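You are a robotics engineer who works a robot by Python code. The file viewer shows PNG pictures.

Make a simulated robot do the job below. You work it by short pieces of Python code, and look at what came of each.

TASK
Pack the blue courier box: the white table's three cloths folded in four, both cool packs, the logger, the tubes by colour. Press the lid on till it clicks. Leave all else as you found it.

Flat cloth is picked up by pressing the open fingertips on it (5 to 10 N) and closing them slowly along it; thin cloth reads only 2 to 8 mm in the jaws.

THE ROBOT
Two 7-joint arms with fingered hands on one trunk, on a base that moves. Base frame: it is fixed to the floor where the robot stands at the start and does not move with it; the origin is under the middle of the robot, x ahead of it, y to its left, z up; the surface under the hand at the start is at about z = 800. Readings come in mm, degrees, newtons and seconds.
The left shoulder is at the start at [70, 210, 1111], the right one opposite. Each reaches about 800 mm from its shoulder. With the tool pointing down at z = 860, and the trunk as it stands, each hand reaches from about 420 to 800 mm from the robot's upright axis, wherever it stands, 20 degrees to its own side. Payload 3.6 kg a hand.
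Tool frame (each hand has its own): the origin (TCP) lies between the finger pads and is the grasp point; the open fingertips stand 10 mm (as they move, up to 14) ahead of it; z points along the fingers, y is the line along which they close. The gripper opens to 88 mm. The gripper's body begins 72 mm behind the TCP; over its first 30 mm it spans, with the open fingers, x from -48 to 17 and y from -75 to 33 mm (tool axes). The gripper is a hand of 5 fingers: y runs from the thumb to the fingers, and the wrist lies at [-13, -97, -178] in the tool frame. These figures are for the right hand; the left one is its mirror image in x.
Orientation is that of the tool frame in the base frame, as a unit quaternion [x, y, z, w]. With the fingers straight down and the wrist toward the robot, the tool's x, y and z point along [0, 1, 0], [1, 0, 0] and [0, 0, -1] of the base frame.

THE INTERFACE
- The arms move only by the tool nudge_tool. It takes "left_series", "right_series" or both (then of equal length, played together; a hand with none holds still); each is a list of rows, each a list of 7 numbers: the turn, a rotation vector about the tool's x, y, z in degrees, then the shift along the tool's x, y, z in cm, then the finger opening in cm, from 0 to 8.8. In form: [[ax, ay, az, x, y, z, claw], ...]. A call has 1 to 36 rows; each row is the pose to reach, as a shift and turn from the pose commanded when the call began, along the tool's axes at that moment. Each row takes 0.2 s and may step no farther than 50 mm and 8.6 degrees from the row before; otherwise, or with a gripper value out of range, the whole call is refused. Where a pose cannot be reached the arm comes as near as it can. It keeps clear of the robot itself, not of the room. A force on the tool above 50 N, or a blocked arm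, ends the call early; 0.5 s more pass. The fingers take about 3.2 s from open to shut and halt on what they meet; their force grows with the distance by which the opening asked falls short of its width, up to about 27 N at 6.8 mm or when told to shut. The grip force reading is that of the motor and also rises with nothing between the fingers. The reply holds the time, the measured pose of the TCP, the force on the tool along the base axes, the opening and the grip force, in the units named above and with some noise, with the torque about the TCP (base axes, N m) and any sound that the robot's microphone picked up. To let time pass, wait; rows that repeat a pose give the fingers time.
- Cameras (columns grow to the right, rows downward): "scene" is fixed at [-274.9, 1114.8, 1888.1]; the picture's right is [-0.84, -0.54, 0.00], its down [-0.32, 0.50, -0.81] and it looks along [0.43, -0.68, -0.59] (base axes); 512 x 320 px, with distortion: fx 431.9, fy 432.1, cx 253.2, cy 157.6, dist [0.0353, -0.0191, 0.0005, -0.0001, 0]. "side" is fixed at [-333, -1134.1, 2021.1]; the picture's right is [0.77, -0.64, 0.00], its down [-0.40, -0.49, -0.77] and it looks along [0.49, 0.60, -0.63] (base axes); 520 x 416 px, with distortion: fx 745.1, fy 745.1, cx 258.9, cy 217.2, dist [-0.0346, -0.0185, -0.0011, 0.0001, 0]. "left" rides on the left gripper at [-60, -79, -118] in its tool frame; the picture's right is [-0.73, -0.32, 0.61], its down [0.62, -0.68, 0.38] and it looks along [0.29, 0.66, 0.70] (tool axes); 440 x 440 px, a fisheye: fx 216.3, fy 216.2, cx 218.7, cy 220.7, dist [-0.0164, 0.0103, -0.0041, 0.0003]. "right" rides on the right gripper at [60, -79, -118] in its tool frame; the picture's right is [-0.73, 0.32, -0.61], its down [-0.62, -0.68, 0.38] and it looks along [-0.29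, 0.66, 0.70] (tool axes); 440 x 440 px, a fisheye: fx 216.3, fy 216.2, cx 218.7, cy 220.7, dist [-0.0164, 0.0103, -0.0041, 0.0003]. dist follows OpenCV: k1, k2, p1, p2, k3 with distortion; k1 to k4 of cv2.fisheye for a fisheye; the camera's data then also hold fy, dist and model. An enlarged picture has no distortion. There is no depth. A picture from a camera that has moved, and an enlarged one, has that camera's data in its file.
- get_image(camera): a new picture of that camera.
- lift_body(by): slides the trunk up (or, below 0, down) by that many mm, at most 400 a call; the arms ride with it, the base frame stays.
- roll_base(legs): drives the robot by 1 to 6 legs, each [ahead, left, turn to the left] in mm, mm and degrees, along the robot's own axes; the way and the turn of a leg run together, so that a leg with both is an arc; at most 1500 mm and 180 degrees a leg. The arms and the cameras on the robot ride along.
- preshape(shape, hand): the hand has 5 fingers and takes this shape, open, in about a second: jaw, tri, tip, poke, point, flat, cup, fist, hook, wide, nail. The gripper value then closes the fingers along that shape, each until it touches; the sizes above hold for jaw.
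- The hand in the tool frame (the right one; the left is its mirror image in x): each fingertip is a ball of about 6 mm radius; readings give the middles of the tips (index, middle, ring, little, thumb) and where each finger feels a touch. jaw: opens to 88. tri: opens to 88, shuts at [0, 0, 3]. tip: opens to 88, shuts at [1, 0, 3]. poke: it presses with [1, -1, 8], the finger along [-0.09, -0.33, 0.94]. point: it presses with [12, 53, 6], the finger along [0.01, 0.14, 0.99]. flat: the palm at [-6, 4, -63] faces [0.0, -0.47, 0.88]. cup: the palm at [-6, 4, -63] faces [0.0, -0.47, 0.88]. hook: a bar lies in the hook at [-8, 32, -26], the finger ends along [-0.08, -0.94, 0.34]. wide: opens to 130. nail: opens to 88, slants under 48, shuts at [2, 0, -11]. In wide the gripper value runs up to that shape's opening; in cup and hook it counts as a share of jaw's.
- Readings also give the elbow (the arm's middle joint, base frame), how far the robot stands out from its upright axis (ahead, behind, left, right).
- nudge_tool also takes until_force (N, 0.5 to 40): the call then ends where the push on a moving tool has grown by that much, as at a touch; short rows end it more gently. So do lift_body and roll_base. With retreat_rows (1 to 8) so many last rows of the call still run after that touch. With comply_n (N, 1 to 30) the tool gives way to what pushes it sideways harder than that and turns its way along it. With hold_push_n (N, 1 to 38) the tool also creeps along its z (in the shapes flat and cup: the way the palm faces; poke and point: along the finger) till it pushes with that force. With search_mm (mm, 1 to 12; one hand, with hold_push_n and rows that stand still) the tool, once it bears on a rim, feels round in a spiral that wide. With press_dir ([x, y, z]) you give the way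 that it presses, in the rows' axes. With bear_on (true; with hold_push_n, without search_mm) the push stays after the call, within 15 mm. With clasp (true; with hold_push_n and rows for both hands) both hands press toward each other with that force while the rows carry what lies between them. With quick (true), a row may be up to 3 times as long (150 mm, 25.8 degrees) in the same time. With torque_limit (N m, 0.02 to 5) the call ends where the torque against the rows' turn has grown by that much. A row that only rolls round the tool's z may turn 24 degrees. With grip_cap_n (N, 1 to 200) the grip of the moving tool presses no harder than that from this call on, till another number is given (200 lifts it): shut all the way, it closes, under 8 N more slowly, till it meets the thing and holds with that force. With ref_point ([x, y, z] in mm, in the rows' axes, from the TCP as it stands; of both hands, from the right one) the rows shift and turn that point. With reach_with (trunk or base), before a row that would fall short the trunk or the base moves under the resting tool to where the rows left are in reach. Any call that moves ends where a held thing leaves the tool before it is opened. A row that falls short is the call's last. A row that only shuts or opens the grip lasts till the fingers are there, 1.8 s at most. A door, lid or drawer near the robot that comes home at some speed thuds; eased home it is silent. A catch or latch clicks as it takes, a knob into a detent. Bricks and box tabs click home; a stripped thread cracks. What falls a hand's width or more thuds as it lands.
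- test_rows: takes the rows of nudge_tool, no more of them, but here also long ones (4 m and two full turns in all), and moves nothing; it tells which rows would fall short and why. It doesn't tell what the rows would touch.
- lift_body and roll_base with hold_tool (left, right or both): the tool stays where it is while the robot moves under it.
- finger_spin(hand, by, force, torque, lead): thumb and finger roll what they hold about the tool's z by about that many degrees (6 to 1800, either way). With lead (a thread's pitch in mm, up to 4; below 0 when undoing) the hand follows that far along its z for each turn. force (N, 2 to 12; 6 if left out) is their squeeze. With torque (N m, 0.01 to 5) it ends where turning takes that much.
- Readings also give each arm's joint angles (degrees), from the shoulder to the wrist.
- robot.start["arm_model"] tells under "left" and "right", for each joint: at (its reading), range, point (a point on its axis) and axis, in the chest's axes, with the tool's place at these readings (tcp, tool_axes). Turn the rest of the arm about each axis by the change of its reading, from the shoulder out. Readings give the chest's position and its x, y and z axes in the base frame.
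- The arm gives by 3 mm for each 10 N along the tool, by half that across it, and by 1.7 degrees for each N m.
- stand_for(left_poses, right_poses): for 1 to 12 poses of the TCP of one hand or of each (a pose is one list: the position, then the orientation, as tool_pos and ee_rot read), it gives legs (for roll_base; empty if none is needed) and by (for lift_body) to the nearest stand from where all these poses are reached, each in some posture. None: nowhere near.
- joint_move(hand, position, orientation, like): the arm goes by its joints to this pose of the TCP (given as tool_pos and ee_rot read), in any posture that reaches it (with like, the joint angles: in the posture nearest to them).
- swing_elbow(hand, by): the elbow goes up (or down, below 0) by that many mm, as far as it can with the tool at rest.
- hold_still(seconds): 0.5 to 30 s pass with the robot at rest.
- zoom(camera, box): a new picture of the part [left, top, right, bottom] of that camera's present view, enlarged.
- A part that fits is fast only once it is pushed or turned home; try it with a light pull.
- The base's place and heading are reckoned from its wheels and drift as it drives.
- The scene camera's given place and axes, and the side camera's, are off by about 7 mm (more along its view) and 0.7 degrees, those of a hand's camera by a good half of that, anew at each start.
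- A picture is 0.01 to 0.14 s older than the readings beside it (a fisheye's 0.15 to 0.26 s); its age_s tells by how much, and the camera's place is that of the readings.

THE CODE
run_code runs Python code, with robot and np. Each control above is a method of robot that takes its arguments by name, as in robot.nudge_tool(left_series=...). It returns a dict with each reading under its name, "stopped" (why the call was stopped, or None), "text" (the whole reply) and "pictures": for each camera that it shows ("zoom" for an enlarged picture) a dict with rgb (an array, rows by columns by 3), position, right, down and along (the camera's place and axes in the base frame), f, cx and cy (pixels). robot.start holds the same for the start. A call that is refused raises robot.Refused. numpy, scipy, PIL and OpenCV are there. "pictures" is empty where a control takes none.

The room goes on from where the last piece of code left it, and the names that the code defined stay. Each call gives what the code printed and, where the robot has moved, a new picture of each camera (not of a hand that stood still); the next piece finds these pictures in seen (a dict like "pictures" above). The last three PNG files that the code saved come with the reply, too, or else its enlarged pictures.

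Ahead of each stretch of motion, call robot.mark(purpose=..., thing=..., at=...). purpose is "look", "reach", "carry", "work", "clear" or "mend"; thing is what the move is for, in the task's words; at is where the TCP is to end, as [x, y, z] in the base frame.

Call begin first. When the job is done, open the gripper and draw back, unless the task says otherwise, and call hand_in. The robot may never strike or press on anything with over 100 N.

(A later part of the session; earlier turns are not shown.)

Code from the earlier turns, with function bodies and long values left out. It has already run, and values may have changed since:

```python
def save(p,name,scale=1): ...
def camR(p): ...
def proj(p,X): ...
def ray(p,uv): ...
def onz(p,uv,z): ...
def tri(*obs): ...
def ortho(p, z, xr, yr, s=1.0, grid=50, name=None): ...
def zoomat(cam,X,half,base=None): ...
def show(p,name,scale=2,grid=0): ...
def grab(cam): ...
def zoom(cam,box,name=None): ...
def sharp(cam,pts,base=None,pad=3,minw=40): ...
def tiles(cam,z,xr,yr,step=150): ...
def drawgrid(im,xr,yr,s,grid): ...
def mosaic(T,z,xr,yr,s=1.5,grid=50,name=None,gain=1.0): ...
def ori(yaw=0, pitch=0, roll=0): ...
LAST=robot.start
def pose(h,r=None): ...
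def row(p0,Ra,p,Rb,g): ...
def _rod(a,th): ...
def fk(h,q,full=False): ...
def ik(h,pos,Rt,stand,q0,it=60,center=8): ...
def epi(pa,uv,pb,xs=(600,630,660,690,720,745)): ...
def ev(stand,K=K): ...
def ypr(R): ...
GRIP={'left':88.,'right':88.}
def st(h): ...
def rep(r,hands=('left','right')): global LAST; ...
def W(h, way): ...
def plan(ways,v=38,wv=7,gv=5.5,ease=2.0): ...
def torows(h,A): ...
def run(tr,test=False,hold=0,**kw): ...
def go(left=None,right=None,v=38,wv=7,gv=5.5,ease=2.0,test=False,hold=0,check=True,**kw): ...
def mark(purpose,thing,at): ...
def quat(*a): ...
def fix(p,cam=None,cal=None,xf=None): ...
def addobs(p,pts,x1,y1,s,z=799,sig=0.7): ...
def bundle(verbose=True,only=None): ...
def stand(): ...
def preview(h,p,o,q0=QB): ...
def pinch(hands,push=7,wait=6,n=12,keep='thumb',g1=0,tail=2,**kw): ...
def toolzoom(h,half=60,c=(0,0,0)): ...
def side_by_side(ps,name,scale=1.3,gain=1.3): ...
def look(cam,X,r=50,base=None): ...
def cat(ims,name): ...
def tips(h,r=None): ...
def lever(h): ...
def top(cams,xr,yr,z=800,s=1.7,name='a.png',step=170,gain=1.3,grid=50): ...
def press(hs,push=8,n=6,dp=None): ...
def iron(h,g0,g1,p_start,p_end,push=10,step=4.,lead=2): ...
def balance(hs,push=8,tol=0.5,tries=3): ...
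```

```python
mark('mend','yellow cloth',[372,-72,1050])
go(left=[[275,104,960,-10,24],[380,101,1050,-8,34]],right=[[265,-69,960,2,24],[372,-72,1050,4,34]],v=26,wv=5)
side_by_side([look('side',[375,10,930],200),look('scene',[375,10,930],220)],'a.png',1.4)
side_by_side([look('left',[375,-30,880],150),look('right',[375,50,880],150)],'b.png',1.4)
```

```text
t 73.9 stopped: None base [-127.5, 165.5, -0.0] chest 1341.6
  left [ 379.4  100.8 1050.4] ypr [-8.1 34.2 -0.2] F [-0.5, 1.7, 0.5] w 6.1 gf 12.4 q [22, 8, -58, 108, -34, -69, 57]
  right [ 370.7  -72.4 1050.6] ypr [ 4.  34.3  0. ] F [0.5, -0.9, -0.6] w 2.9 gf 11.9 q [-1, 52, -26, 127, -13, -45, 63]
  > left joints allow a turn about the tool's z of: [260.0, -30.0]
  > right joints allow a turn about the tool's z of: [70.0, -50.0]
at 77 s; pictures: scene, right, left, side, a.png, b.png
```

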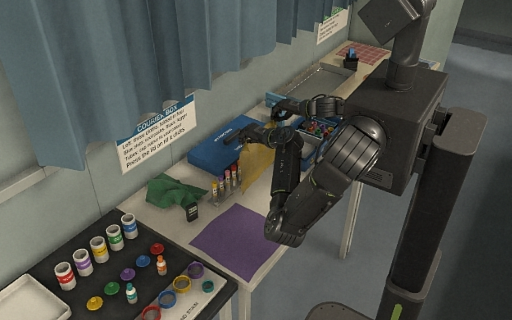

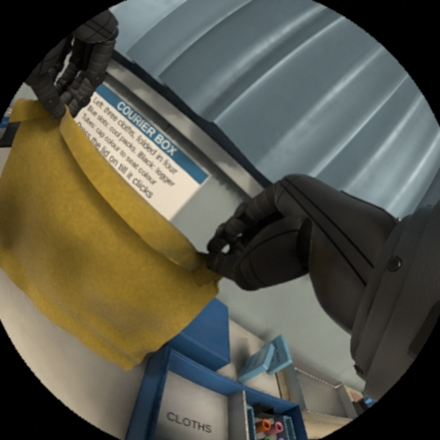

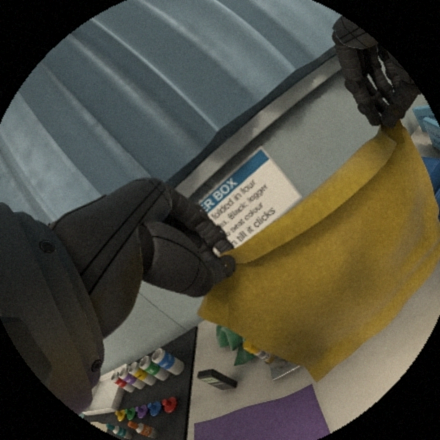

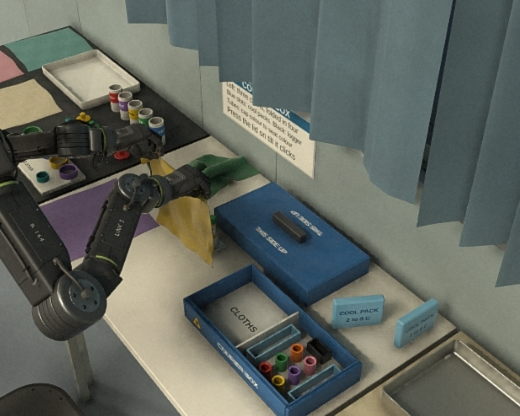

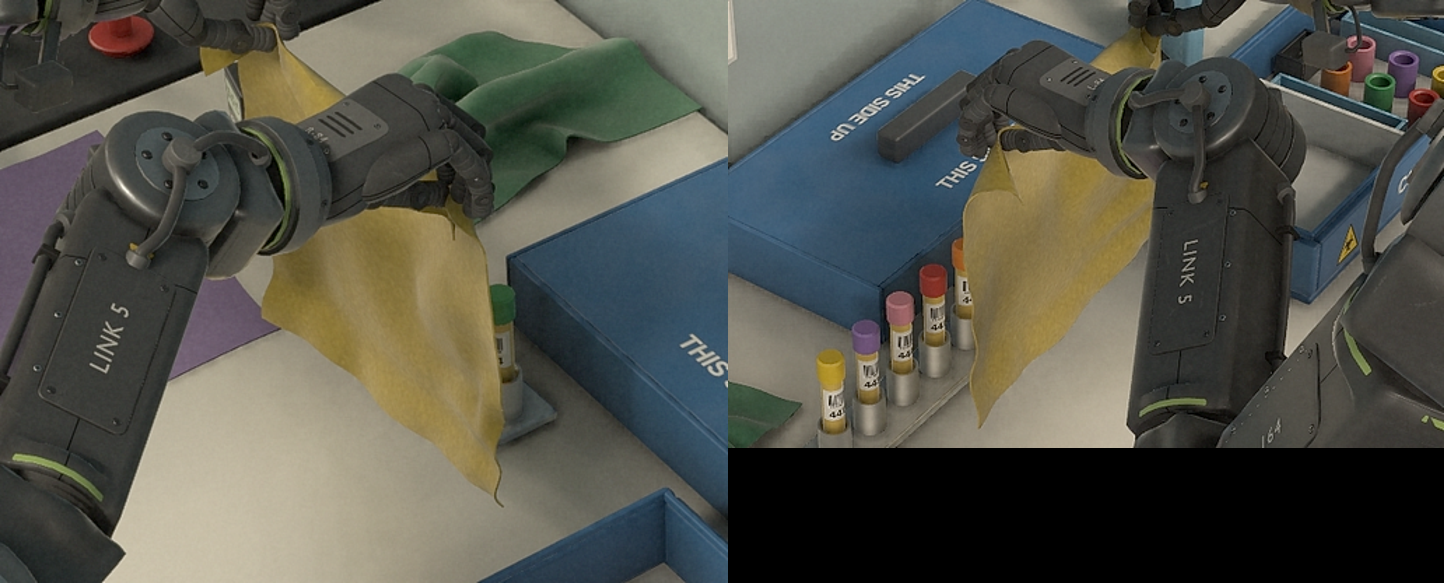

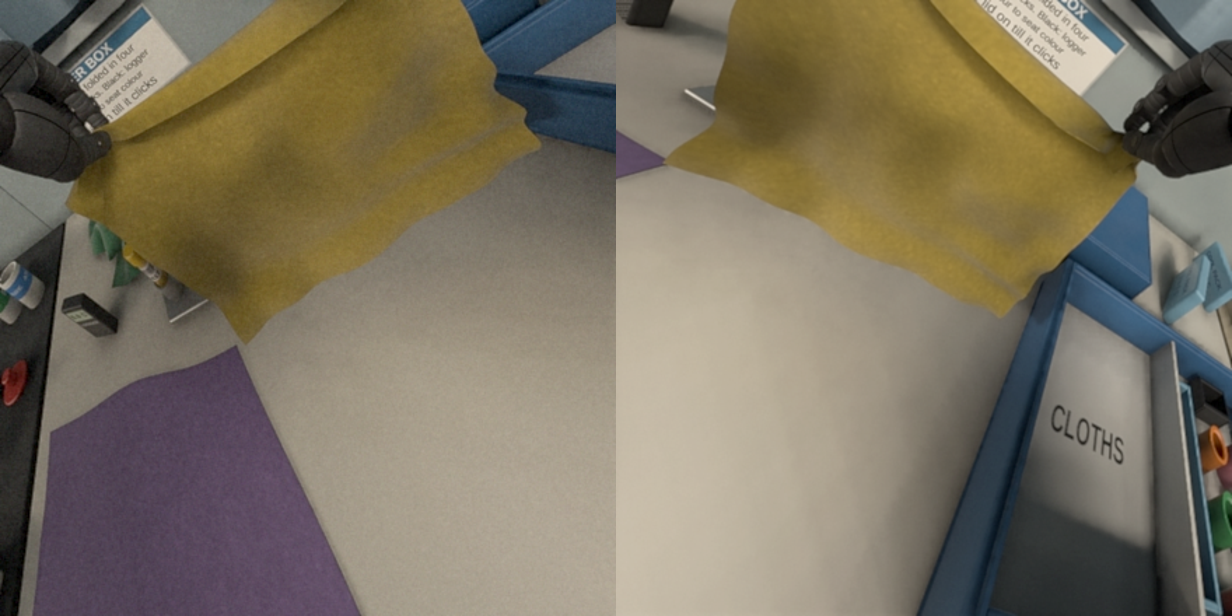

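```python
a=look('left',[375,-30,880],150); b=look('right',[375,50,880],150)
def px(u,v,sc=1.4,off=0): return ((u-off+.5)/sc-.5,(v+.5)/sc-.5)
print(tri((a,px(247,343)),(b,px(665,160,off=616))),tri((a,px(541,146)),(b,px(1003,317,off=616))))
go(left=[[300,100,1058,-9,34],[250,100,1050,-9,34],[262,100,1028,-9,32],[385,100,905,-8,14]],right=[[295,-73,1058,3,34],[245,-73,1050,3,34],[257,-73,1028,3,32],[380,-73,905,4,14]],v=20,wv=5,test=True)
```

```text
(array([375.9, 131.2, 839.7]), [0.0, 0.0]) (array([ 376.2, -107.2,  852.4]), [0.9, 0.9])
19 rows: ['right hand would fall short: row 7 (row 7: joint 4 at its end (1 is at the shoulder); short by 7.0 mm and 0.0 degrees; another posture of the arm reaches the last pose; with reach_with the robot looks for a place from which the rows are in reach)']
at 77 s; pictures: scene, side, 450_zoom.png, 452_zoom.png
```

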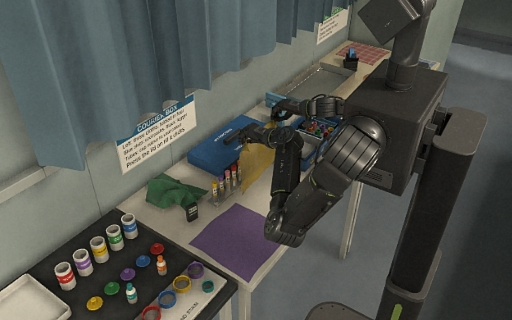

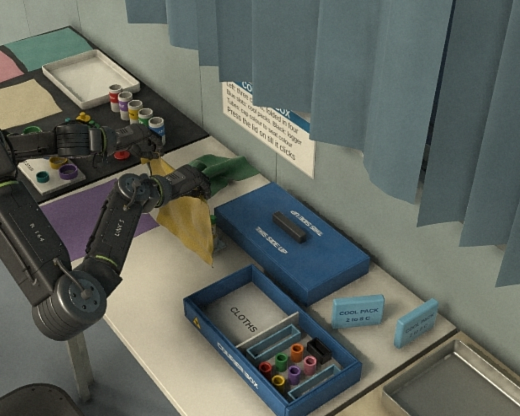

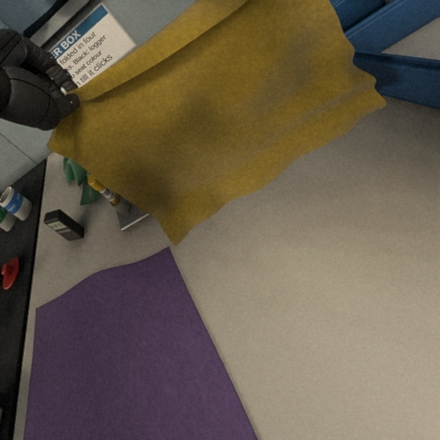

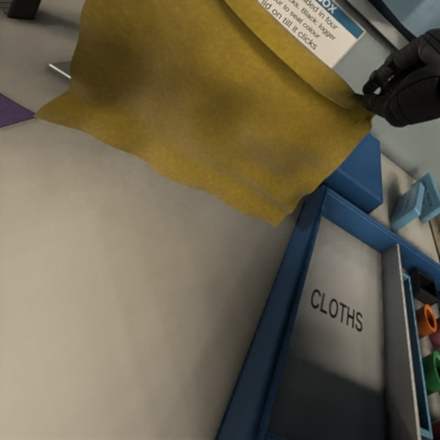

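```python
mark('work','yellow cloth',[345,-73,832])
go(left=[[305,100,1038,-9,30],[258,100,1024,-9,26],[270,100,1002,-9,24],[330,100,942,-8,16],[388,100,882,-8,8]],right=[[300,-73,1028,3,30],[253,-73,1012,3,26],[265,-73,990,3,24],[325,-73,930,4,16],[383,-73,870,4,8]],v=18,wv=5)
side_by_side([look('side',[330,10,840],170),look('scene',[330,10,840],200)],'a.png',1.4)
T=top(['side','left','right'],(200,450),(-140,170),s=1.6,name='c.png',z=800)
```

```text
t 81.3 stopped: None base [-127.5, 165.5, -0.0] chest 1341.7
  left [388.  100.4 881.3] ypr [-8.1  7.8  0.1] F [-0.7, 0.2, 0.3] w 6.1 gf 12.4 q [23, 1, -54, 78, -15, -60, 53]
  right [383.6 -72.7 870.3] ypr [ 4.1  7.9 -0.1] F [-0.3, 0.4, -0.2] w 2.9 gf 12.3 q [13, 41, -42, 95, 8, -43, 47]
  > left joints allow a turn about the tool's z of: [120.0, -20.0]
  > right joints allow a turn about the tool's z of: [80.0, -40.0]
at 81 s; pictures: scene, right, left, side, a.png, c.png
```

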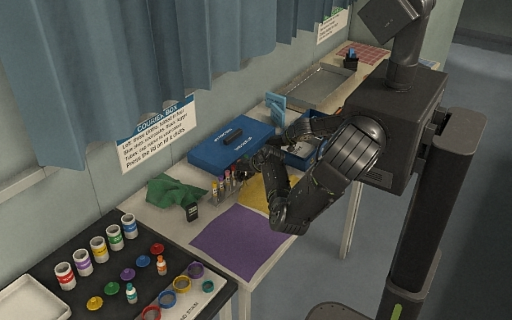

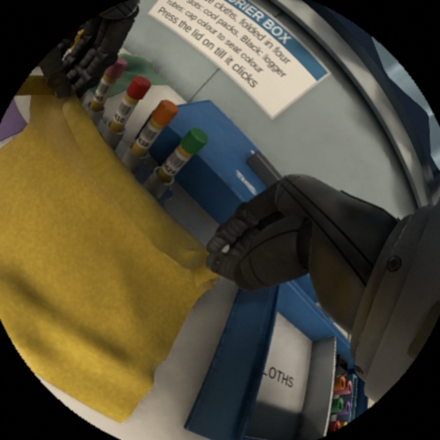

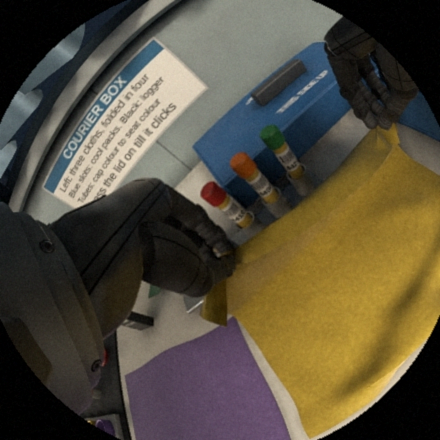

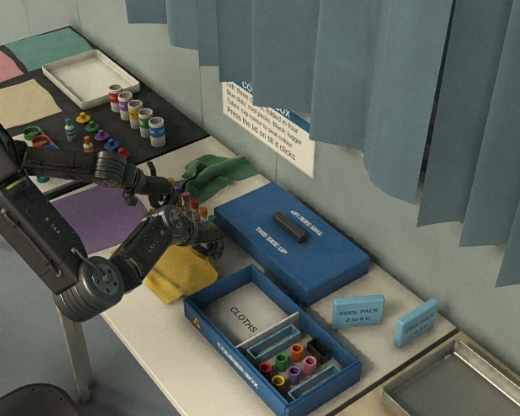

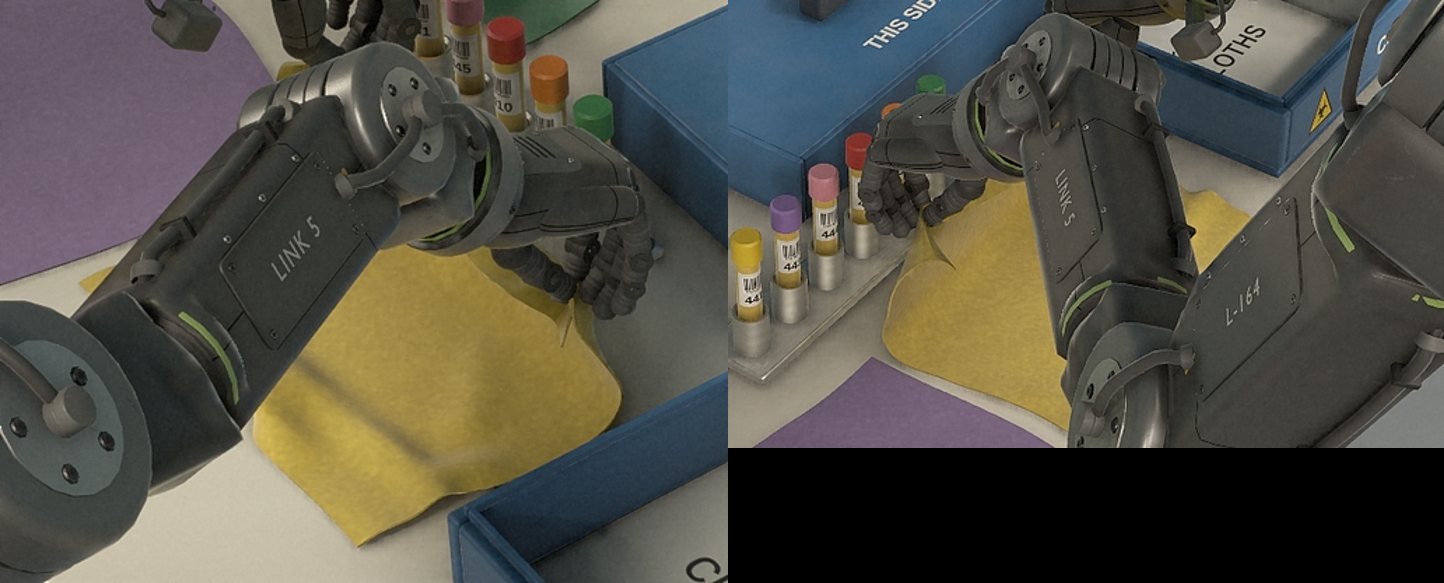

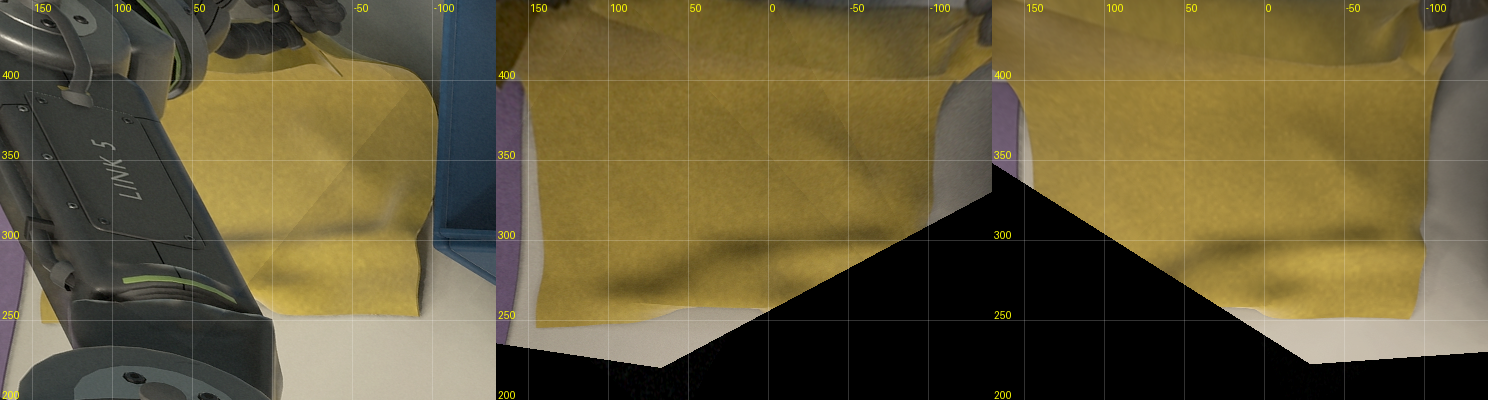

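```python
mark('work','yellow cloth',[324,-72,824])
go(left=[[348,101,849,-8,6],[307,102,826,-8,4]],right=[[353,-72,842,4,6],[324,-71,824,4,4]],v=14,wv=5)
side_by_side([look('side',[310,-70,820],90),look('scene',[310,110,820],100)],'a.png',1.4)
T=top(['side','left','right'],(200,450),(-140,170),s=1.6,name='c.png',z=800)
```

```text
t 83.9 stopped: None base [-127.5, 165.5, -0.0] chest 1340.8
  left [307.3 101.4 826.1] ypr [-7.9  4.2 -0.1] F [-0.2, -0.9, 0.2] w 6.1 gf 11.9 q [14, 3, -58, 81, -21, -60, 58]
  right [323.9 -71.6 823.6] ypr [4.  4.1 0.2] F [-0.2, 0.3, 0.0] w 2.9 gf 12.8 q [6, 42, -42, 96, 3, -41, 51]
  > left joints allow a turn about the tool's z of: [140.0, -20.0]
  > right joints allow a turn about the tool's z of: [80.0, -40.0]
at 84 s; pictures: scene, right, left, side, a.png, c.png
```

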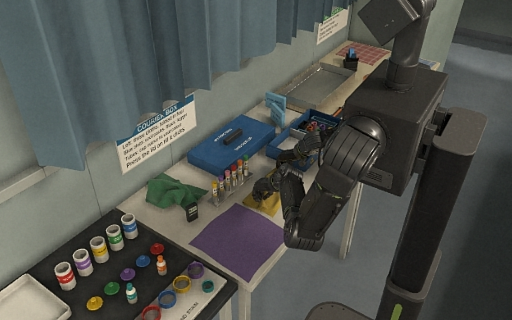

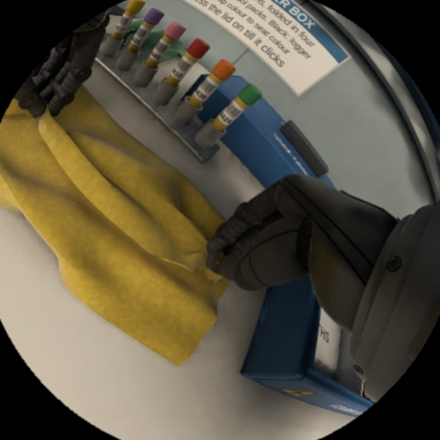

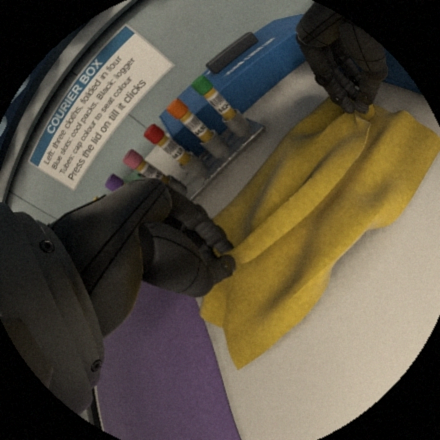

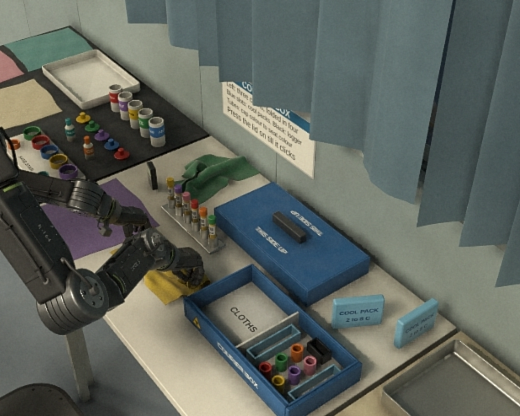

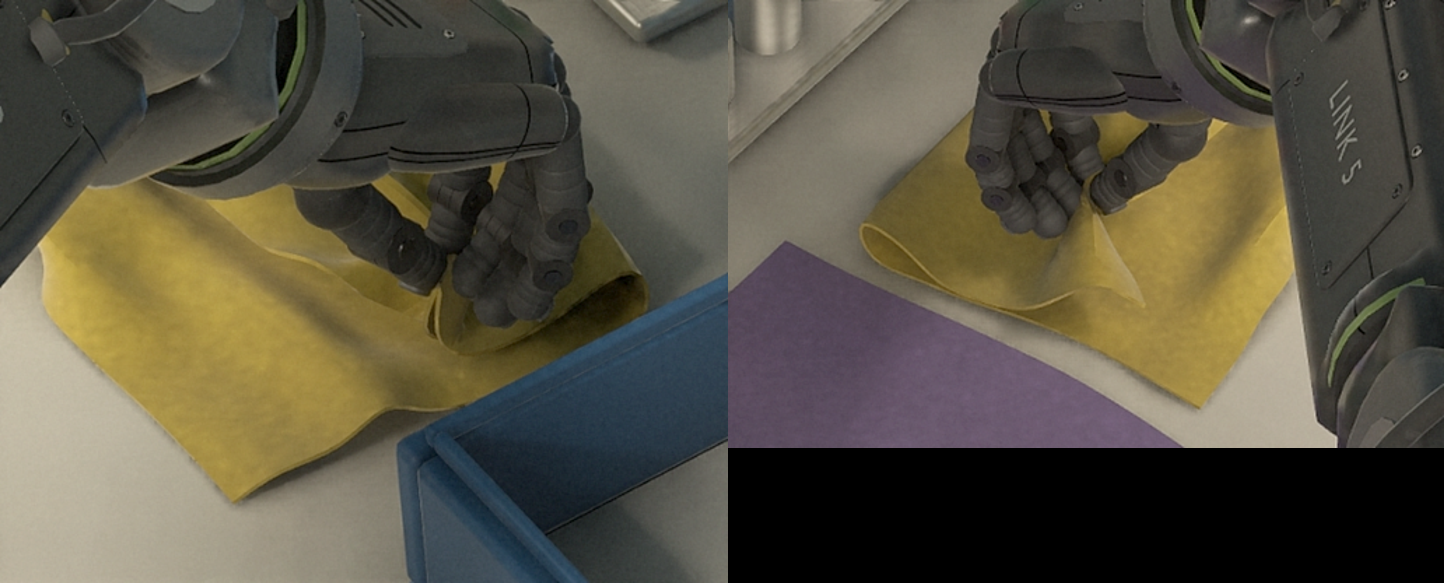

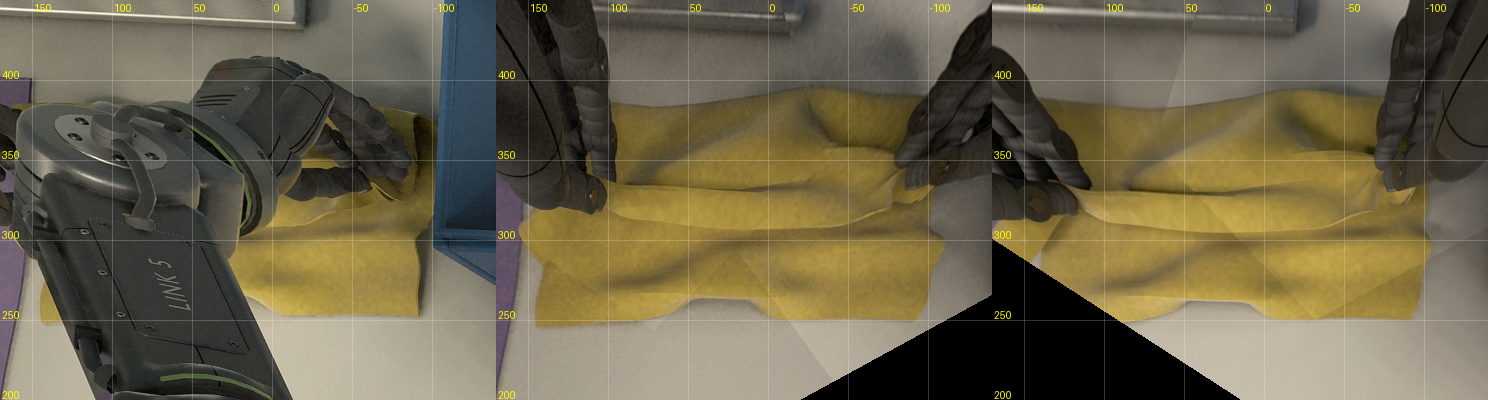

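```python
mark('work','yellow cloth',[302,-70,830])
go(left=[[288,102,828,-8,2]],right=[[303,-70,831,4,2]],v=10,wv=5)
mark('clear','yellow cloth',[280,-70,840])
go(left=[[272,103,829,-8,2,0,30],[268,103,845,-8,2,0,40]],right=[[287,-70,832,4,2,0,30],[283,-70,848,4,2,0,40]],v=14,gv=6,ease=1)
side_by_side([look('side',[290,-70,815],90),look('scene',[290,110,815],100)],'a.png',1.4)
T=top(['side','left','right'],(200,450),(-140,170),s=1.6,name='c.png',z=800)
```

```text
t 85.4 stopped: None base [-127.5, 165.5, -0.0] chest 1340.8
  left [288.1 102.2 827.6] ypr [-8.   2.  -0.2] F [0.3, 0.5, 0.4] w 6.1 gf 12.3 q [12, 4, -58, 85, -20, -63, 57]
  right [302.9 -69.8 831.2] ypr [ 4.   2.1 -0.1] F [-0.1, -0.2, -0.3] w 2.9 gf 12.2 q [3, 44, -42, 101, 4, -45, 52]
  > left joints allow a turn about the tool's z of: [150.0, -20.0]
  > right joints allow a turn about the tool's z of: [70.0, -40.0]
t 87.6 stopped: None base [-127.5, 165.5, -0.0] chest 1340.8
  left [267.5 102.9 845. ] ypr [-8.   1.8 -0.2] F [0.1, 0.4, -0.1] w 38.6 gf 0.2 q [9, 5, -58, 92, -21, -68, 56]
  right [283.  -69.9 848. ] ypr [ 4.   2.1 -0.1] F [-0.2, 0.0, -0.6] w 39.1 gf 0.1 q [0, 47, -40, 108, 3, -48, 53]
  > left joints allow a turn about the tool's z of: [180.0, -30.0]
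  > right joints allow a turn about the tool's z of: [70.0, -40.0]
at 88 s; pictures: scene, right, left, side, a.png, c.png
```

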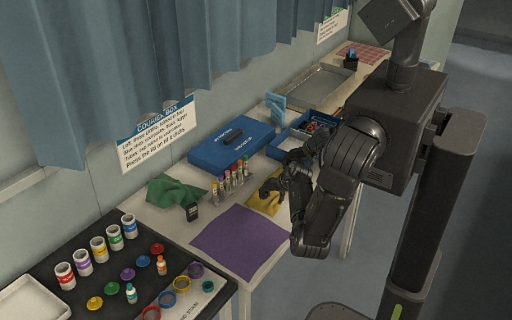

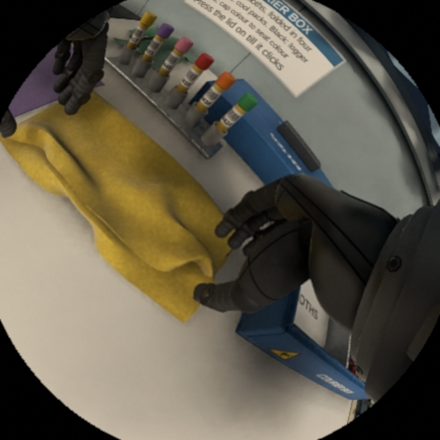

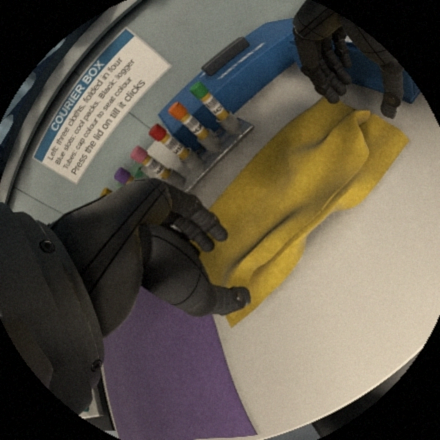

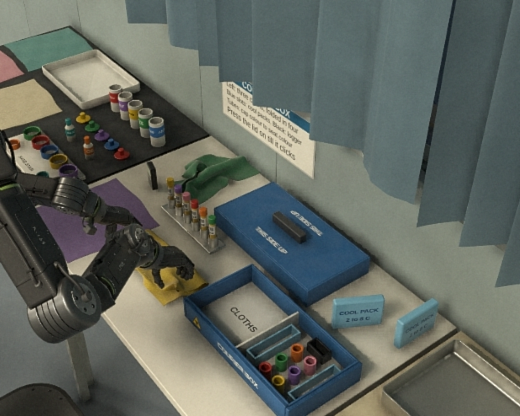

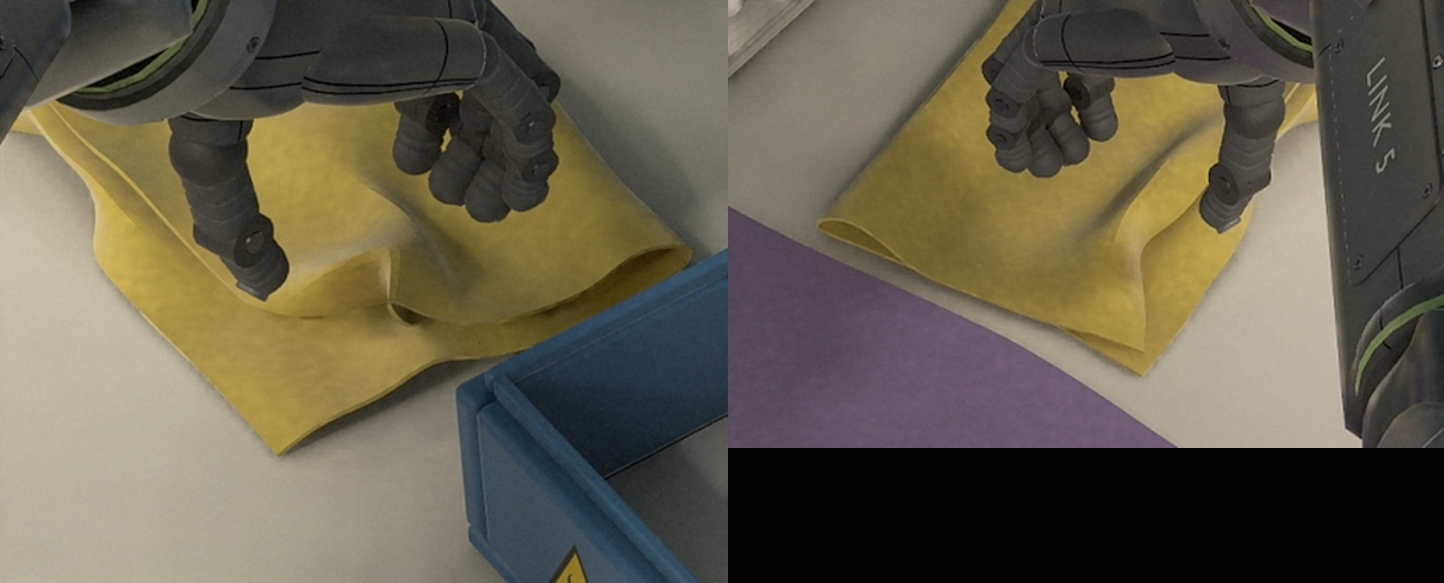

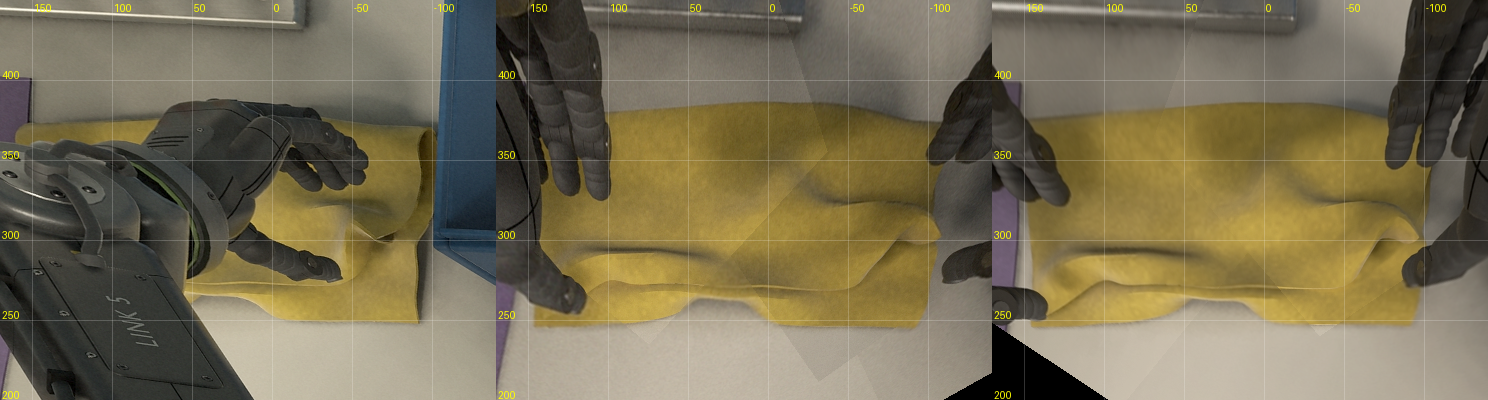

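```python
mark('reach','yellow cloth',[311,23,812])
go(left=[[275,190,885,-8,8,0,42],[290,330,900,-6,8,0,46]],right=[[295,-50,868,35,2,0,44],[309,15,845,80,0.5,0,48],[311,23,816,88,0.3,0,48]],v=30,wv=7.5)
balance(['right'])
side_by_side([look('right',LAST['right_tool_pos'],70),look('left',LAST['right_tool_pos'],110)],'a.png',1.4)
```

```text
Traceback (most recent call last):
  File "code47", line 3, in <module>
    go(left=[[275,190,885,-8,8,0,42],[290,330,900,-6,8,0,46]],right=[[295,-50,868,35,2,0,44],[309,15,845,80,0.5,0,48],[311,23,816,88,0.3,0,48]],v=30,wv=7.5)
    ~~^^^^^^^^^^^^^^^^^^^^^^^^^^^^^^^^^^^^^^^^^^^^^^^^^^^^^^^^^^^^^^^^^^^^^^^^^^^^^^^^^^^^^^^^^^^^^^^^^^^^^^^^^^^^^^^^^^^^^^^^^^^^^^^^^^^^^^^^^^^^^^^^^^^^^^
  File "code15", line 53, in go
    tr=plan({'left':left,'right':right},v,wv,gv,ease)
  File "code15", line 28, in plan
    cost=np.max([np.max([np.linalg.norm(np.diff(A[:,:3],axis=0),axis=1)/v,np.linalg.norm(np.diff(A[:,3:6],axis=0),axis=1)/wv,abs(np.diff(A[:,6]))/gv],axis=0) for A in Ws.values()],axis=0)
ValueError: setting an array element with a sequence. The requested array has an inhomogeneous shape after 1 dimensions. The detected shape was (2,) + inhomogeneous part.
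at 88 s; pictures: none, as the robot has not moved
```

```python
mark('reach','yellow cloth',[311,23,812])
go(left=[[272,180,880,-8,8,0,42],[285,300,900,-6,8,0,46],[290,330,900,-6,8,0,46]],right=[[295,-50,868,35,2,0,44],[309,15,845,80,0.5,0,48],[311,23,816,88,0.3,0,48]],v=30,wv=7.5)
balance(['right'])
side_by_side([look('right',LAST['right_tool_pos'],70),look('left',LAST['right_tool_pos'],110)],'a.png',1.4)
```

```text
t 91.4 stopped: None base [-127.5, 165.5, -0.0] chest 1341.6
  left [289.5 330.6 901.1] ypr [-6.3  8.   0.2] F [-0.4, 0.5, 0.7] w 45.2 gf 0.0 q [2, 44, -44, 118, -5, -57, 57]
  right [310.7  24.3 816.1] ypr [88.1  0.5  0.5] F [0.0, 0.0, -0.2] w 47.1 gf 0.1 q [41, 38, -79, 74, 99, -42, -75]
  > left joints allow a turn about the tool's z of: [280.0, -60.0]
  > right joints allow a turn about the tool's z of: [20.0, -120.0]
t 93.1 stopped: None base [-127.5, 165.5, -0.0] chest 1341.7
  right [311.7  24.2 810.4] ypr [88.1  0.2  0.3] F [-0.7, -0.6, 12.9] w 49.2 gf 0.2 q [41, 37, -79, 72, 100, -42, -76]
  > left_mean force: [-0.33, 0.6, 0.64]
  > right_mean force: [-0.19, -0.31, 5.91]
  > right joints allow a turn about the tool's z of: [20.0, -120.0]
right lever -15.9 tips [[307.9, 54.0, 807.4], [322.1, 52.6, 807.2], [336.3, 52.9, 810.0], [310.6, -7.0, 807.4]]
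tilt {'right': np.float64(-0.45550144712900453)}
t 94.7 stopped: None base [-127.5, 165.5, -0.0] chest 1341.5
  right [311.7  24.1 810.2] ypr [88.1  0.5  0.4] F [0.3, -1.0, 6.4] w 46.7 gf 0.0 q [40, 37, -78, 72, 100, -42, -76]
  > left_mean force: [-0.17, 0.63, 0.6]
  > right_mean force: [-0.32, -0.91, 6.87]
  > right joints allow a turn about the tool's z of: [20.0, -120.0]
right lever 12.3 tips [[307.9, 53.9, 807.4], [322.1, 52.5, 807.1], [336.3, 52.8, 809.9], [310.6, -5.4, 808.1]]
at 95 s; pictures: scene, right, left, side, a.png
```

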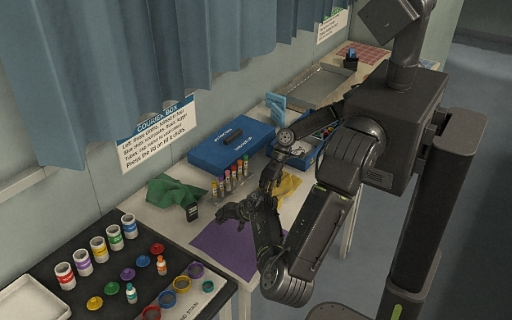

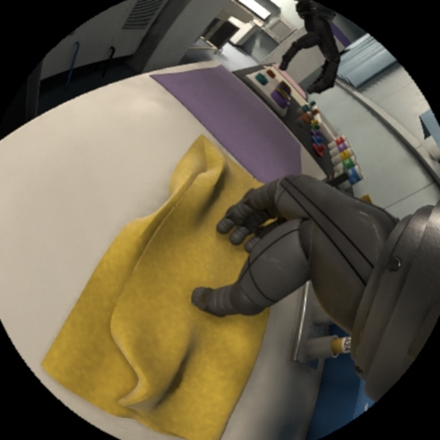

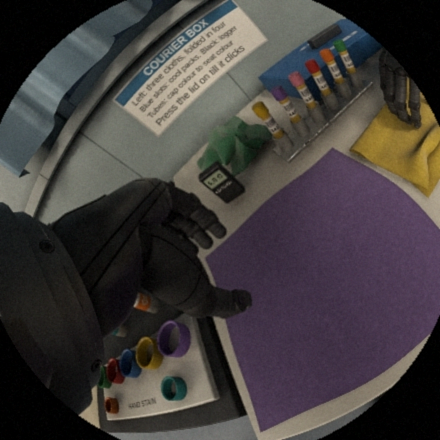

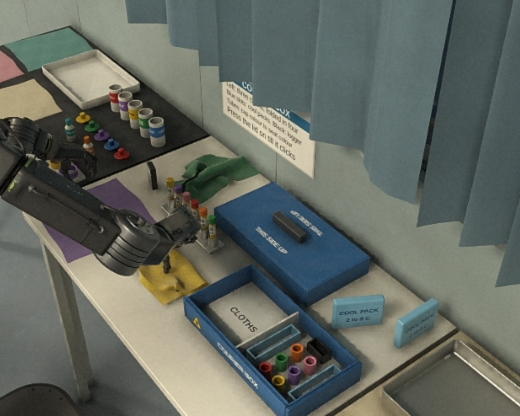

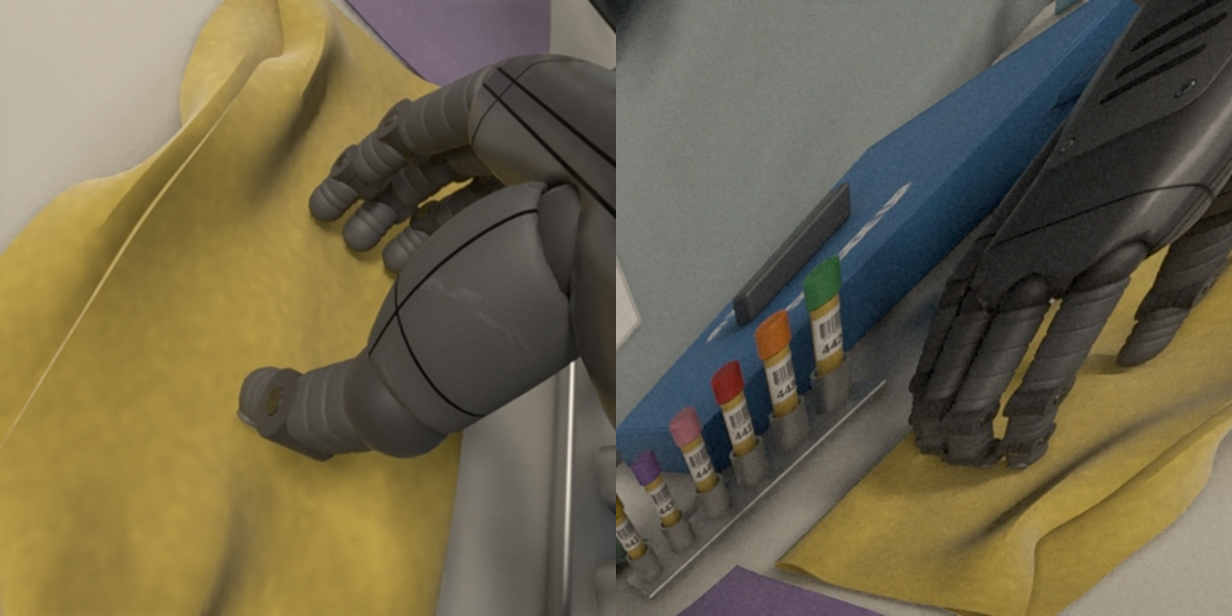

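```python
mark('work','yellow cloth',[312,24,810])
def pinch(hands,push=9,wait=0,n=10,keep='mid',g1=0,tail=1,**kw):
    args={}
    for h in hands:
        g0=GRIP[h]; k=keep if not isinstance(keep,dict) else keep[h]; k={'thumb':-.5,'fingers':.5,'mid':0}.get(k,k)
        rows=[[0,0,0,0,0,0,g0/10]]*wait
        for i in range(1,n+1):
            g=g0+(g1-g0)*i/n; rows.append([0,0,0,0,k*(g0-g)/10,0,g/10])
        rows+=[rows[-1]]*tail; args[h+'_series']=rows; GRIP[h]=g1
    r=rep(robot.nudge_tool(**args,hold_push_n=push,**kw),hands)
    for h in hands: print(h,r[h+'_fingertips'])
    return r
r=pinch(['right'],push=9,n=10,grip_cap_n=14)
side_by_side([look('right',LAST['right_tool_pos'],80),look('left',LAST['right_tool_pos'],110)],'a.png',1.4)
side_by_side([look('side',LAST['right_tool_pos'],130)],'b.png',1.6)
```

```text
t 99.7 stopped: None base [-127.5, 165.5, -0.0] chest 1341.6
  right [311.6  25.  809.9] ypr [88.1 -0.   0.5] F [-0.3, 0.1, 9.5] w 9.9 gf 14.0 q [40, 37, -79, 72, 99, -42, -76]
  > left_mean force: [-0.17, 0.62, 0.61]
  > right_mean force: [0.03, 0.67, 8.75]
  > right joints allow a turn about the tool's z of: [20.0, -120.0]
right [[5.5, 9.5, 2.6], [-9.2, 11.2, 3.3], [-23.6, 8.1, 0.9], [-34.5, 8.1, -9.3], [-0.5, -3.5, 0.5]]
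at 100 s; pictures: scene, right, side, a.png, b.png
```

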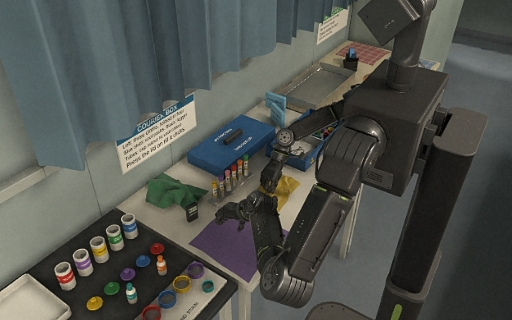

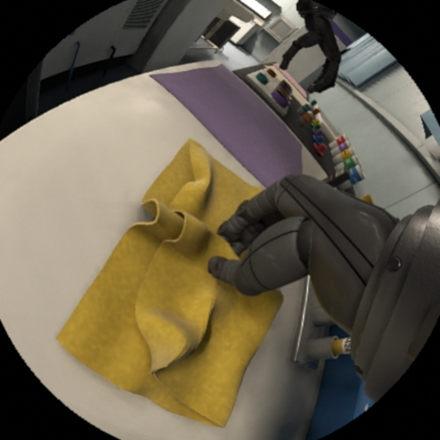

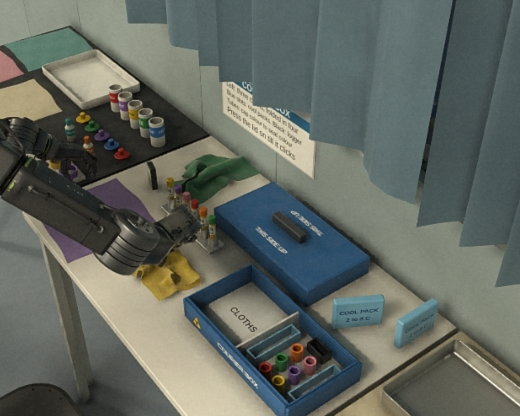

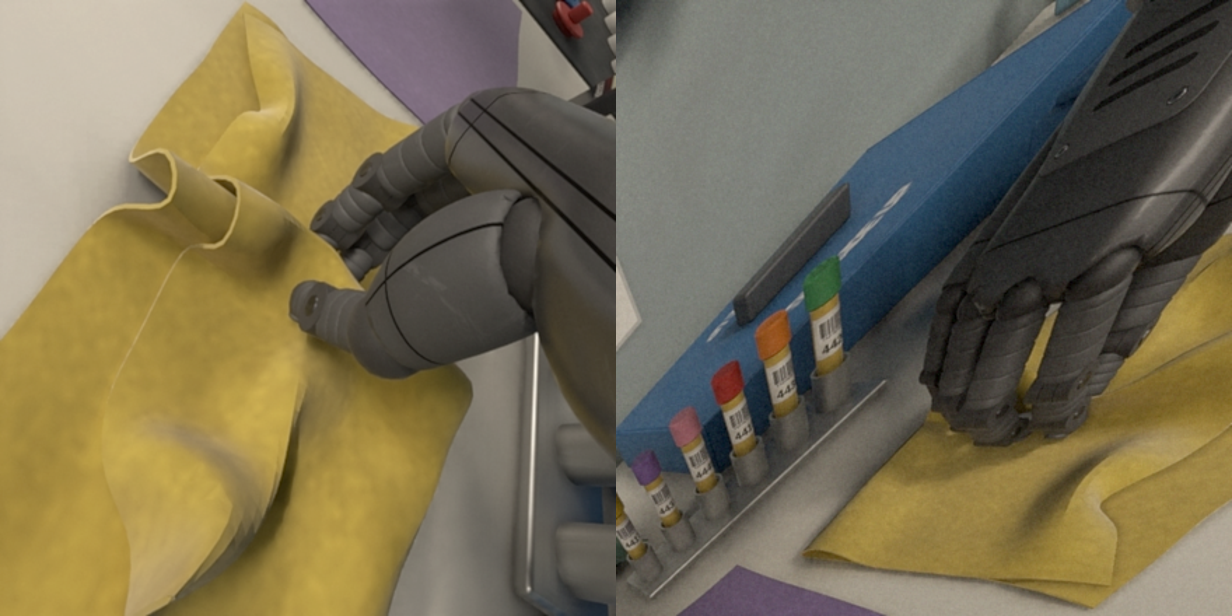

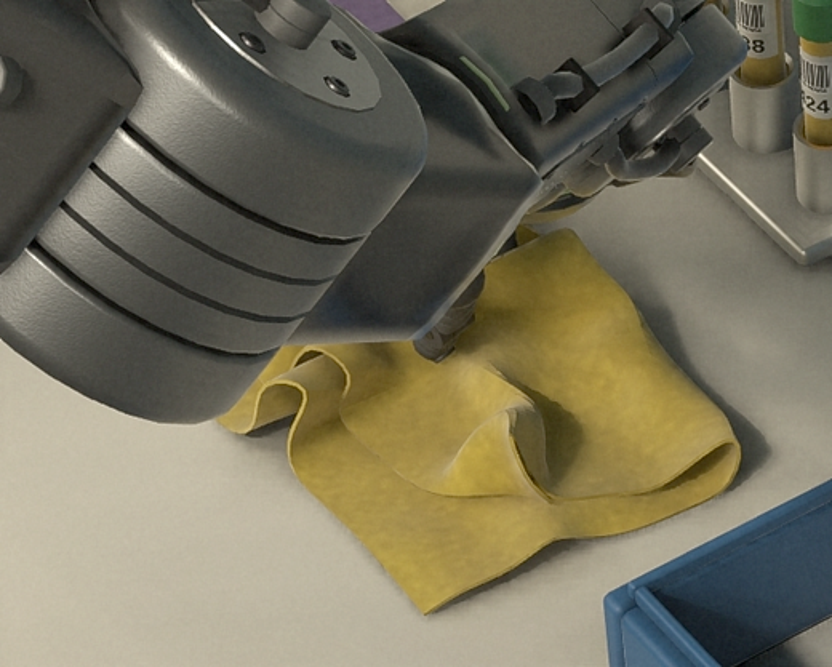

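```python
mark('carry','yellow cloth',[345,-60,1000])
go(right=[[312,25,835],[320,15,940],[345,-60,1000]],v=24)
side_by_side([look('side',np.array(LAST['right_tool_pos'])-[0,0,60],120),look('scene',np.array(LAST['right_tool_pos'])-[0,0,60],130)],'a.png',1.4)
side_by_side([look('right',np.array(LAST['right_tool_pos'])-[0,0,60],110),look('left',np.array(LAST['right_tool_pos'])-[0,0,60],120)],'b.png',1.4)
```

```text
t 102.8 stopped: None base [-127.5, 165.5, -0.0] chest 1340.8
  right [344.1 -61.7 996.4] ypr [87.9 -0.1  0.5] F [-0.2, 0.1, -0.4] w 8.6 gf 14.0 q [55, 57, -72, 92, 105, -61, -67]
  > right joints allow a turn about the tool's z of: [110.0, -100.0]
at 103 s; pictures: scene, right, side, a.png, b.png
```

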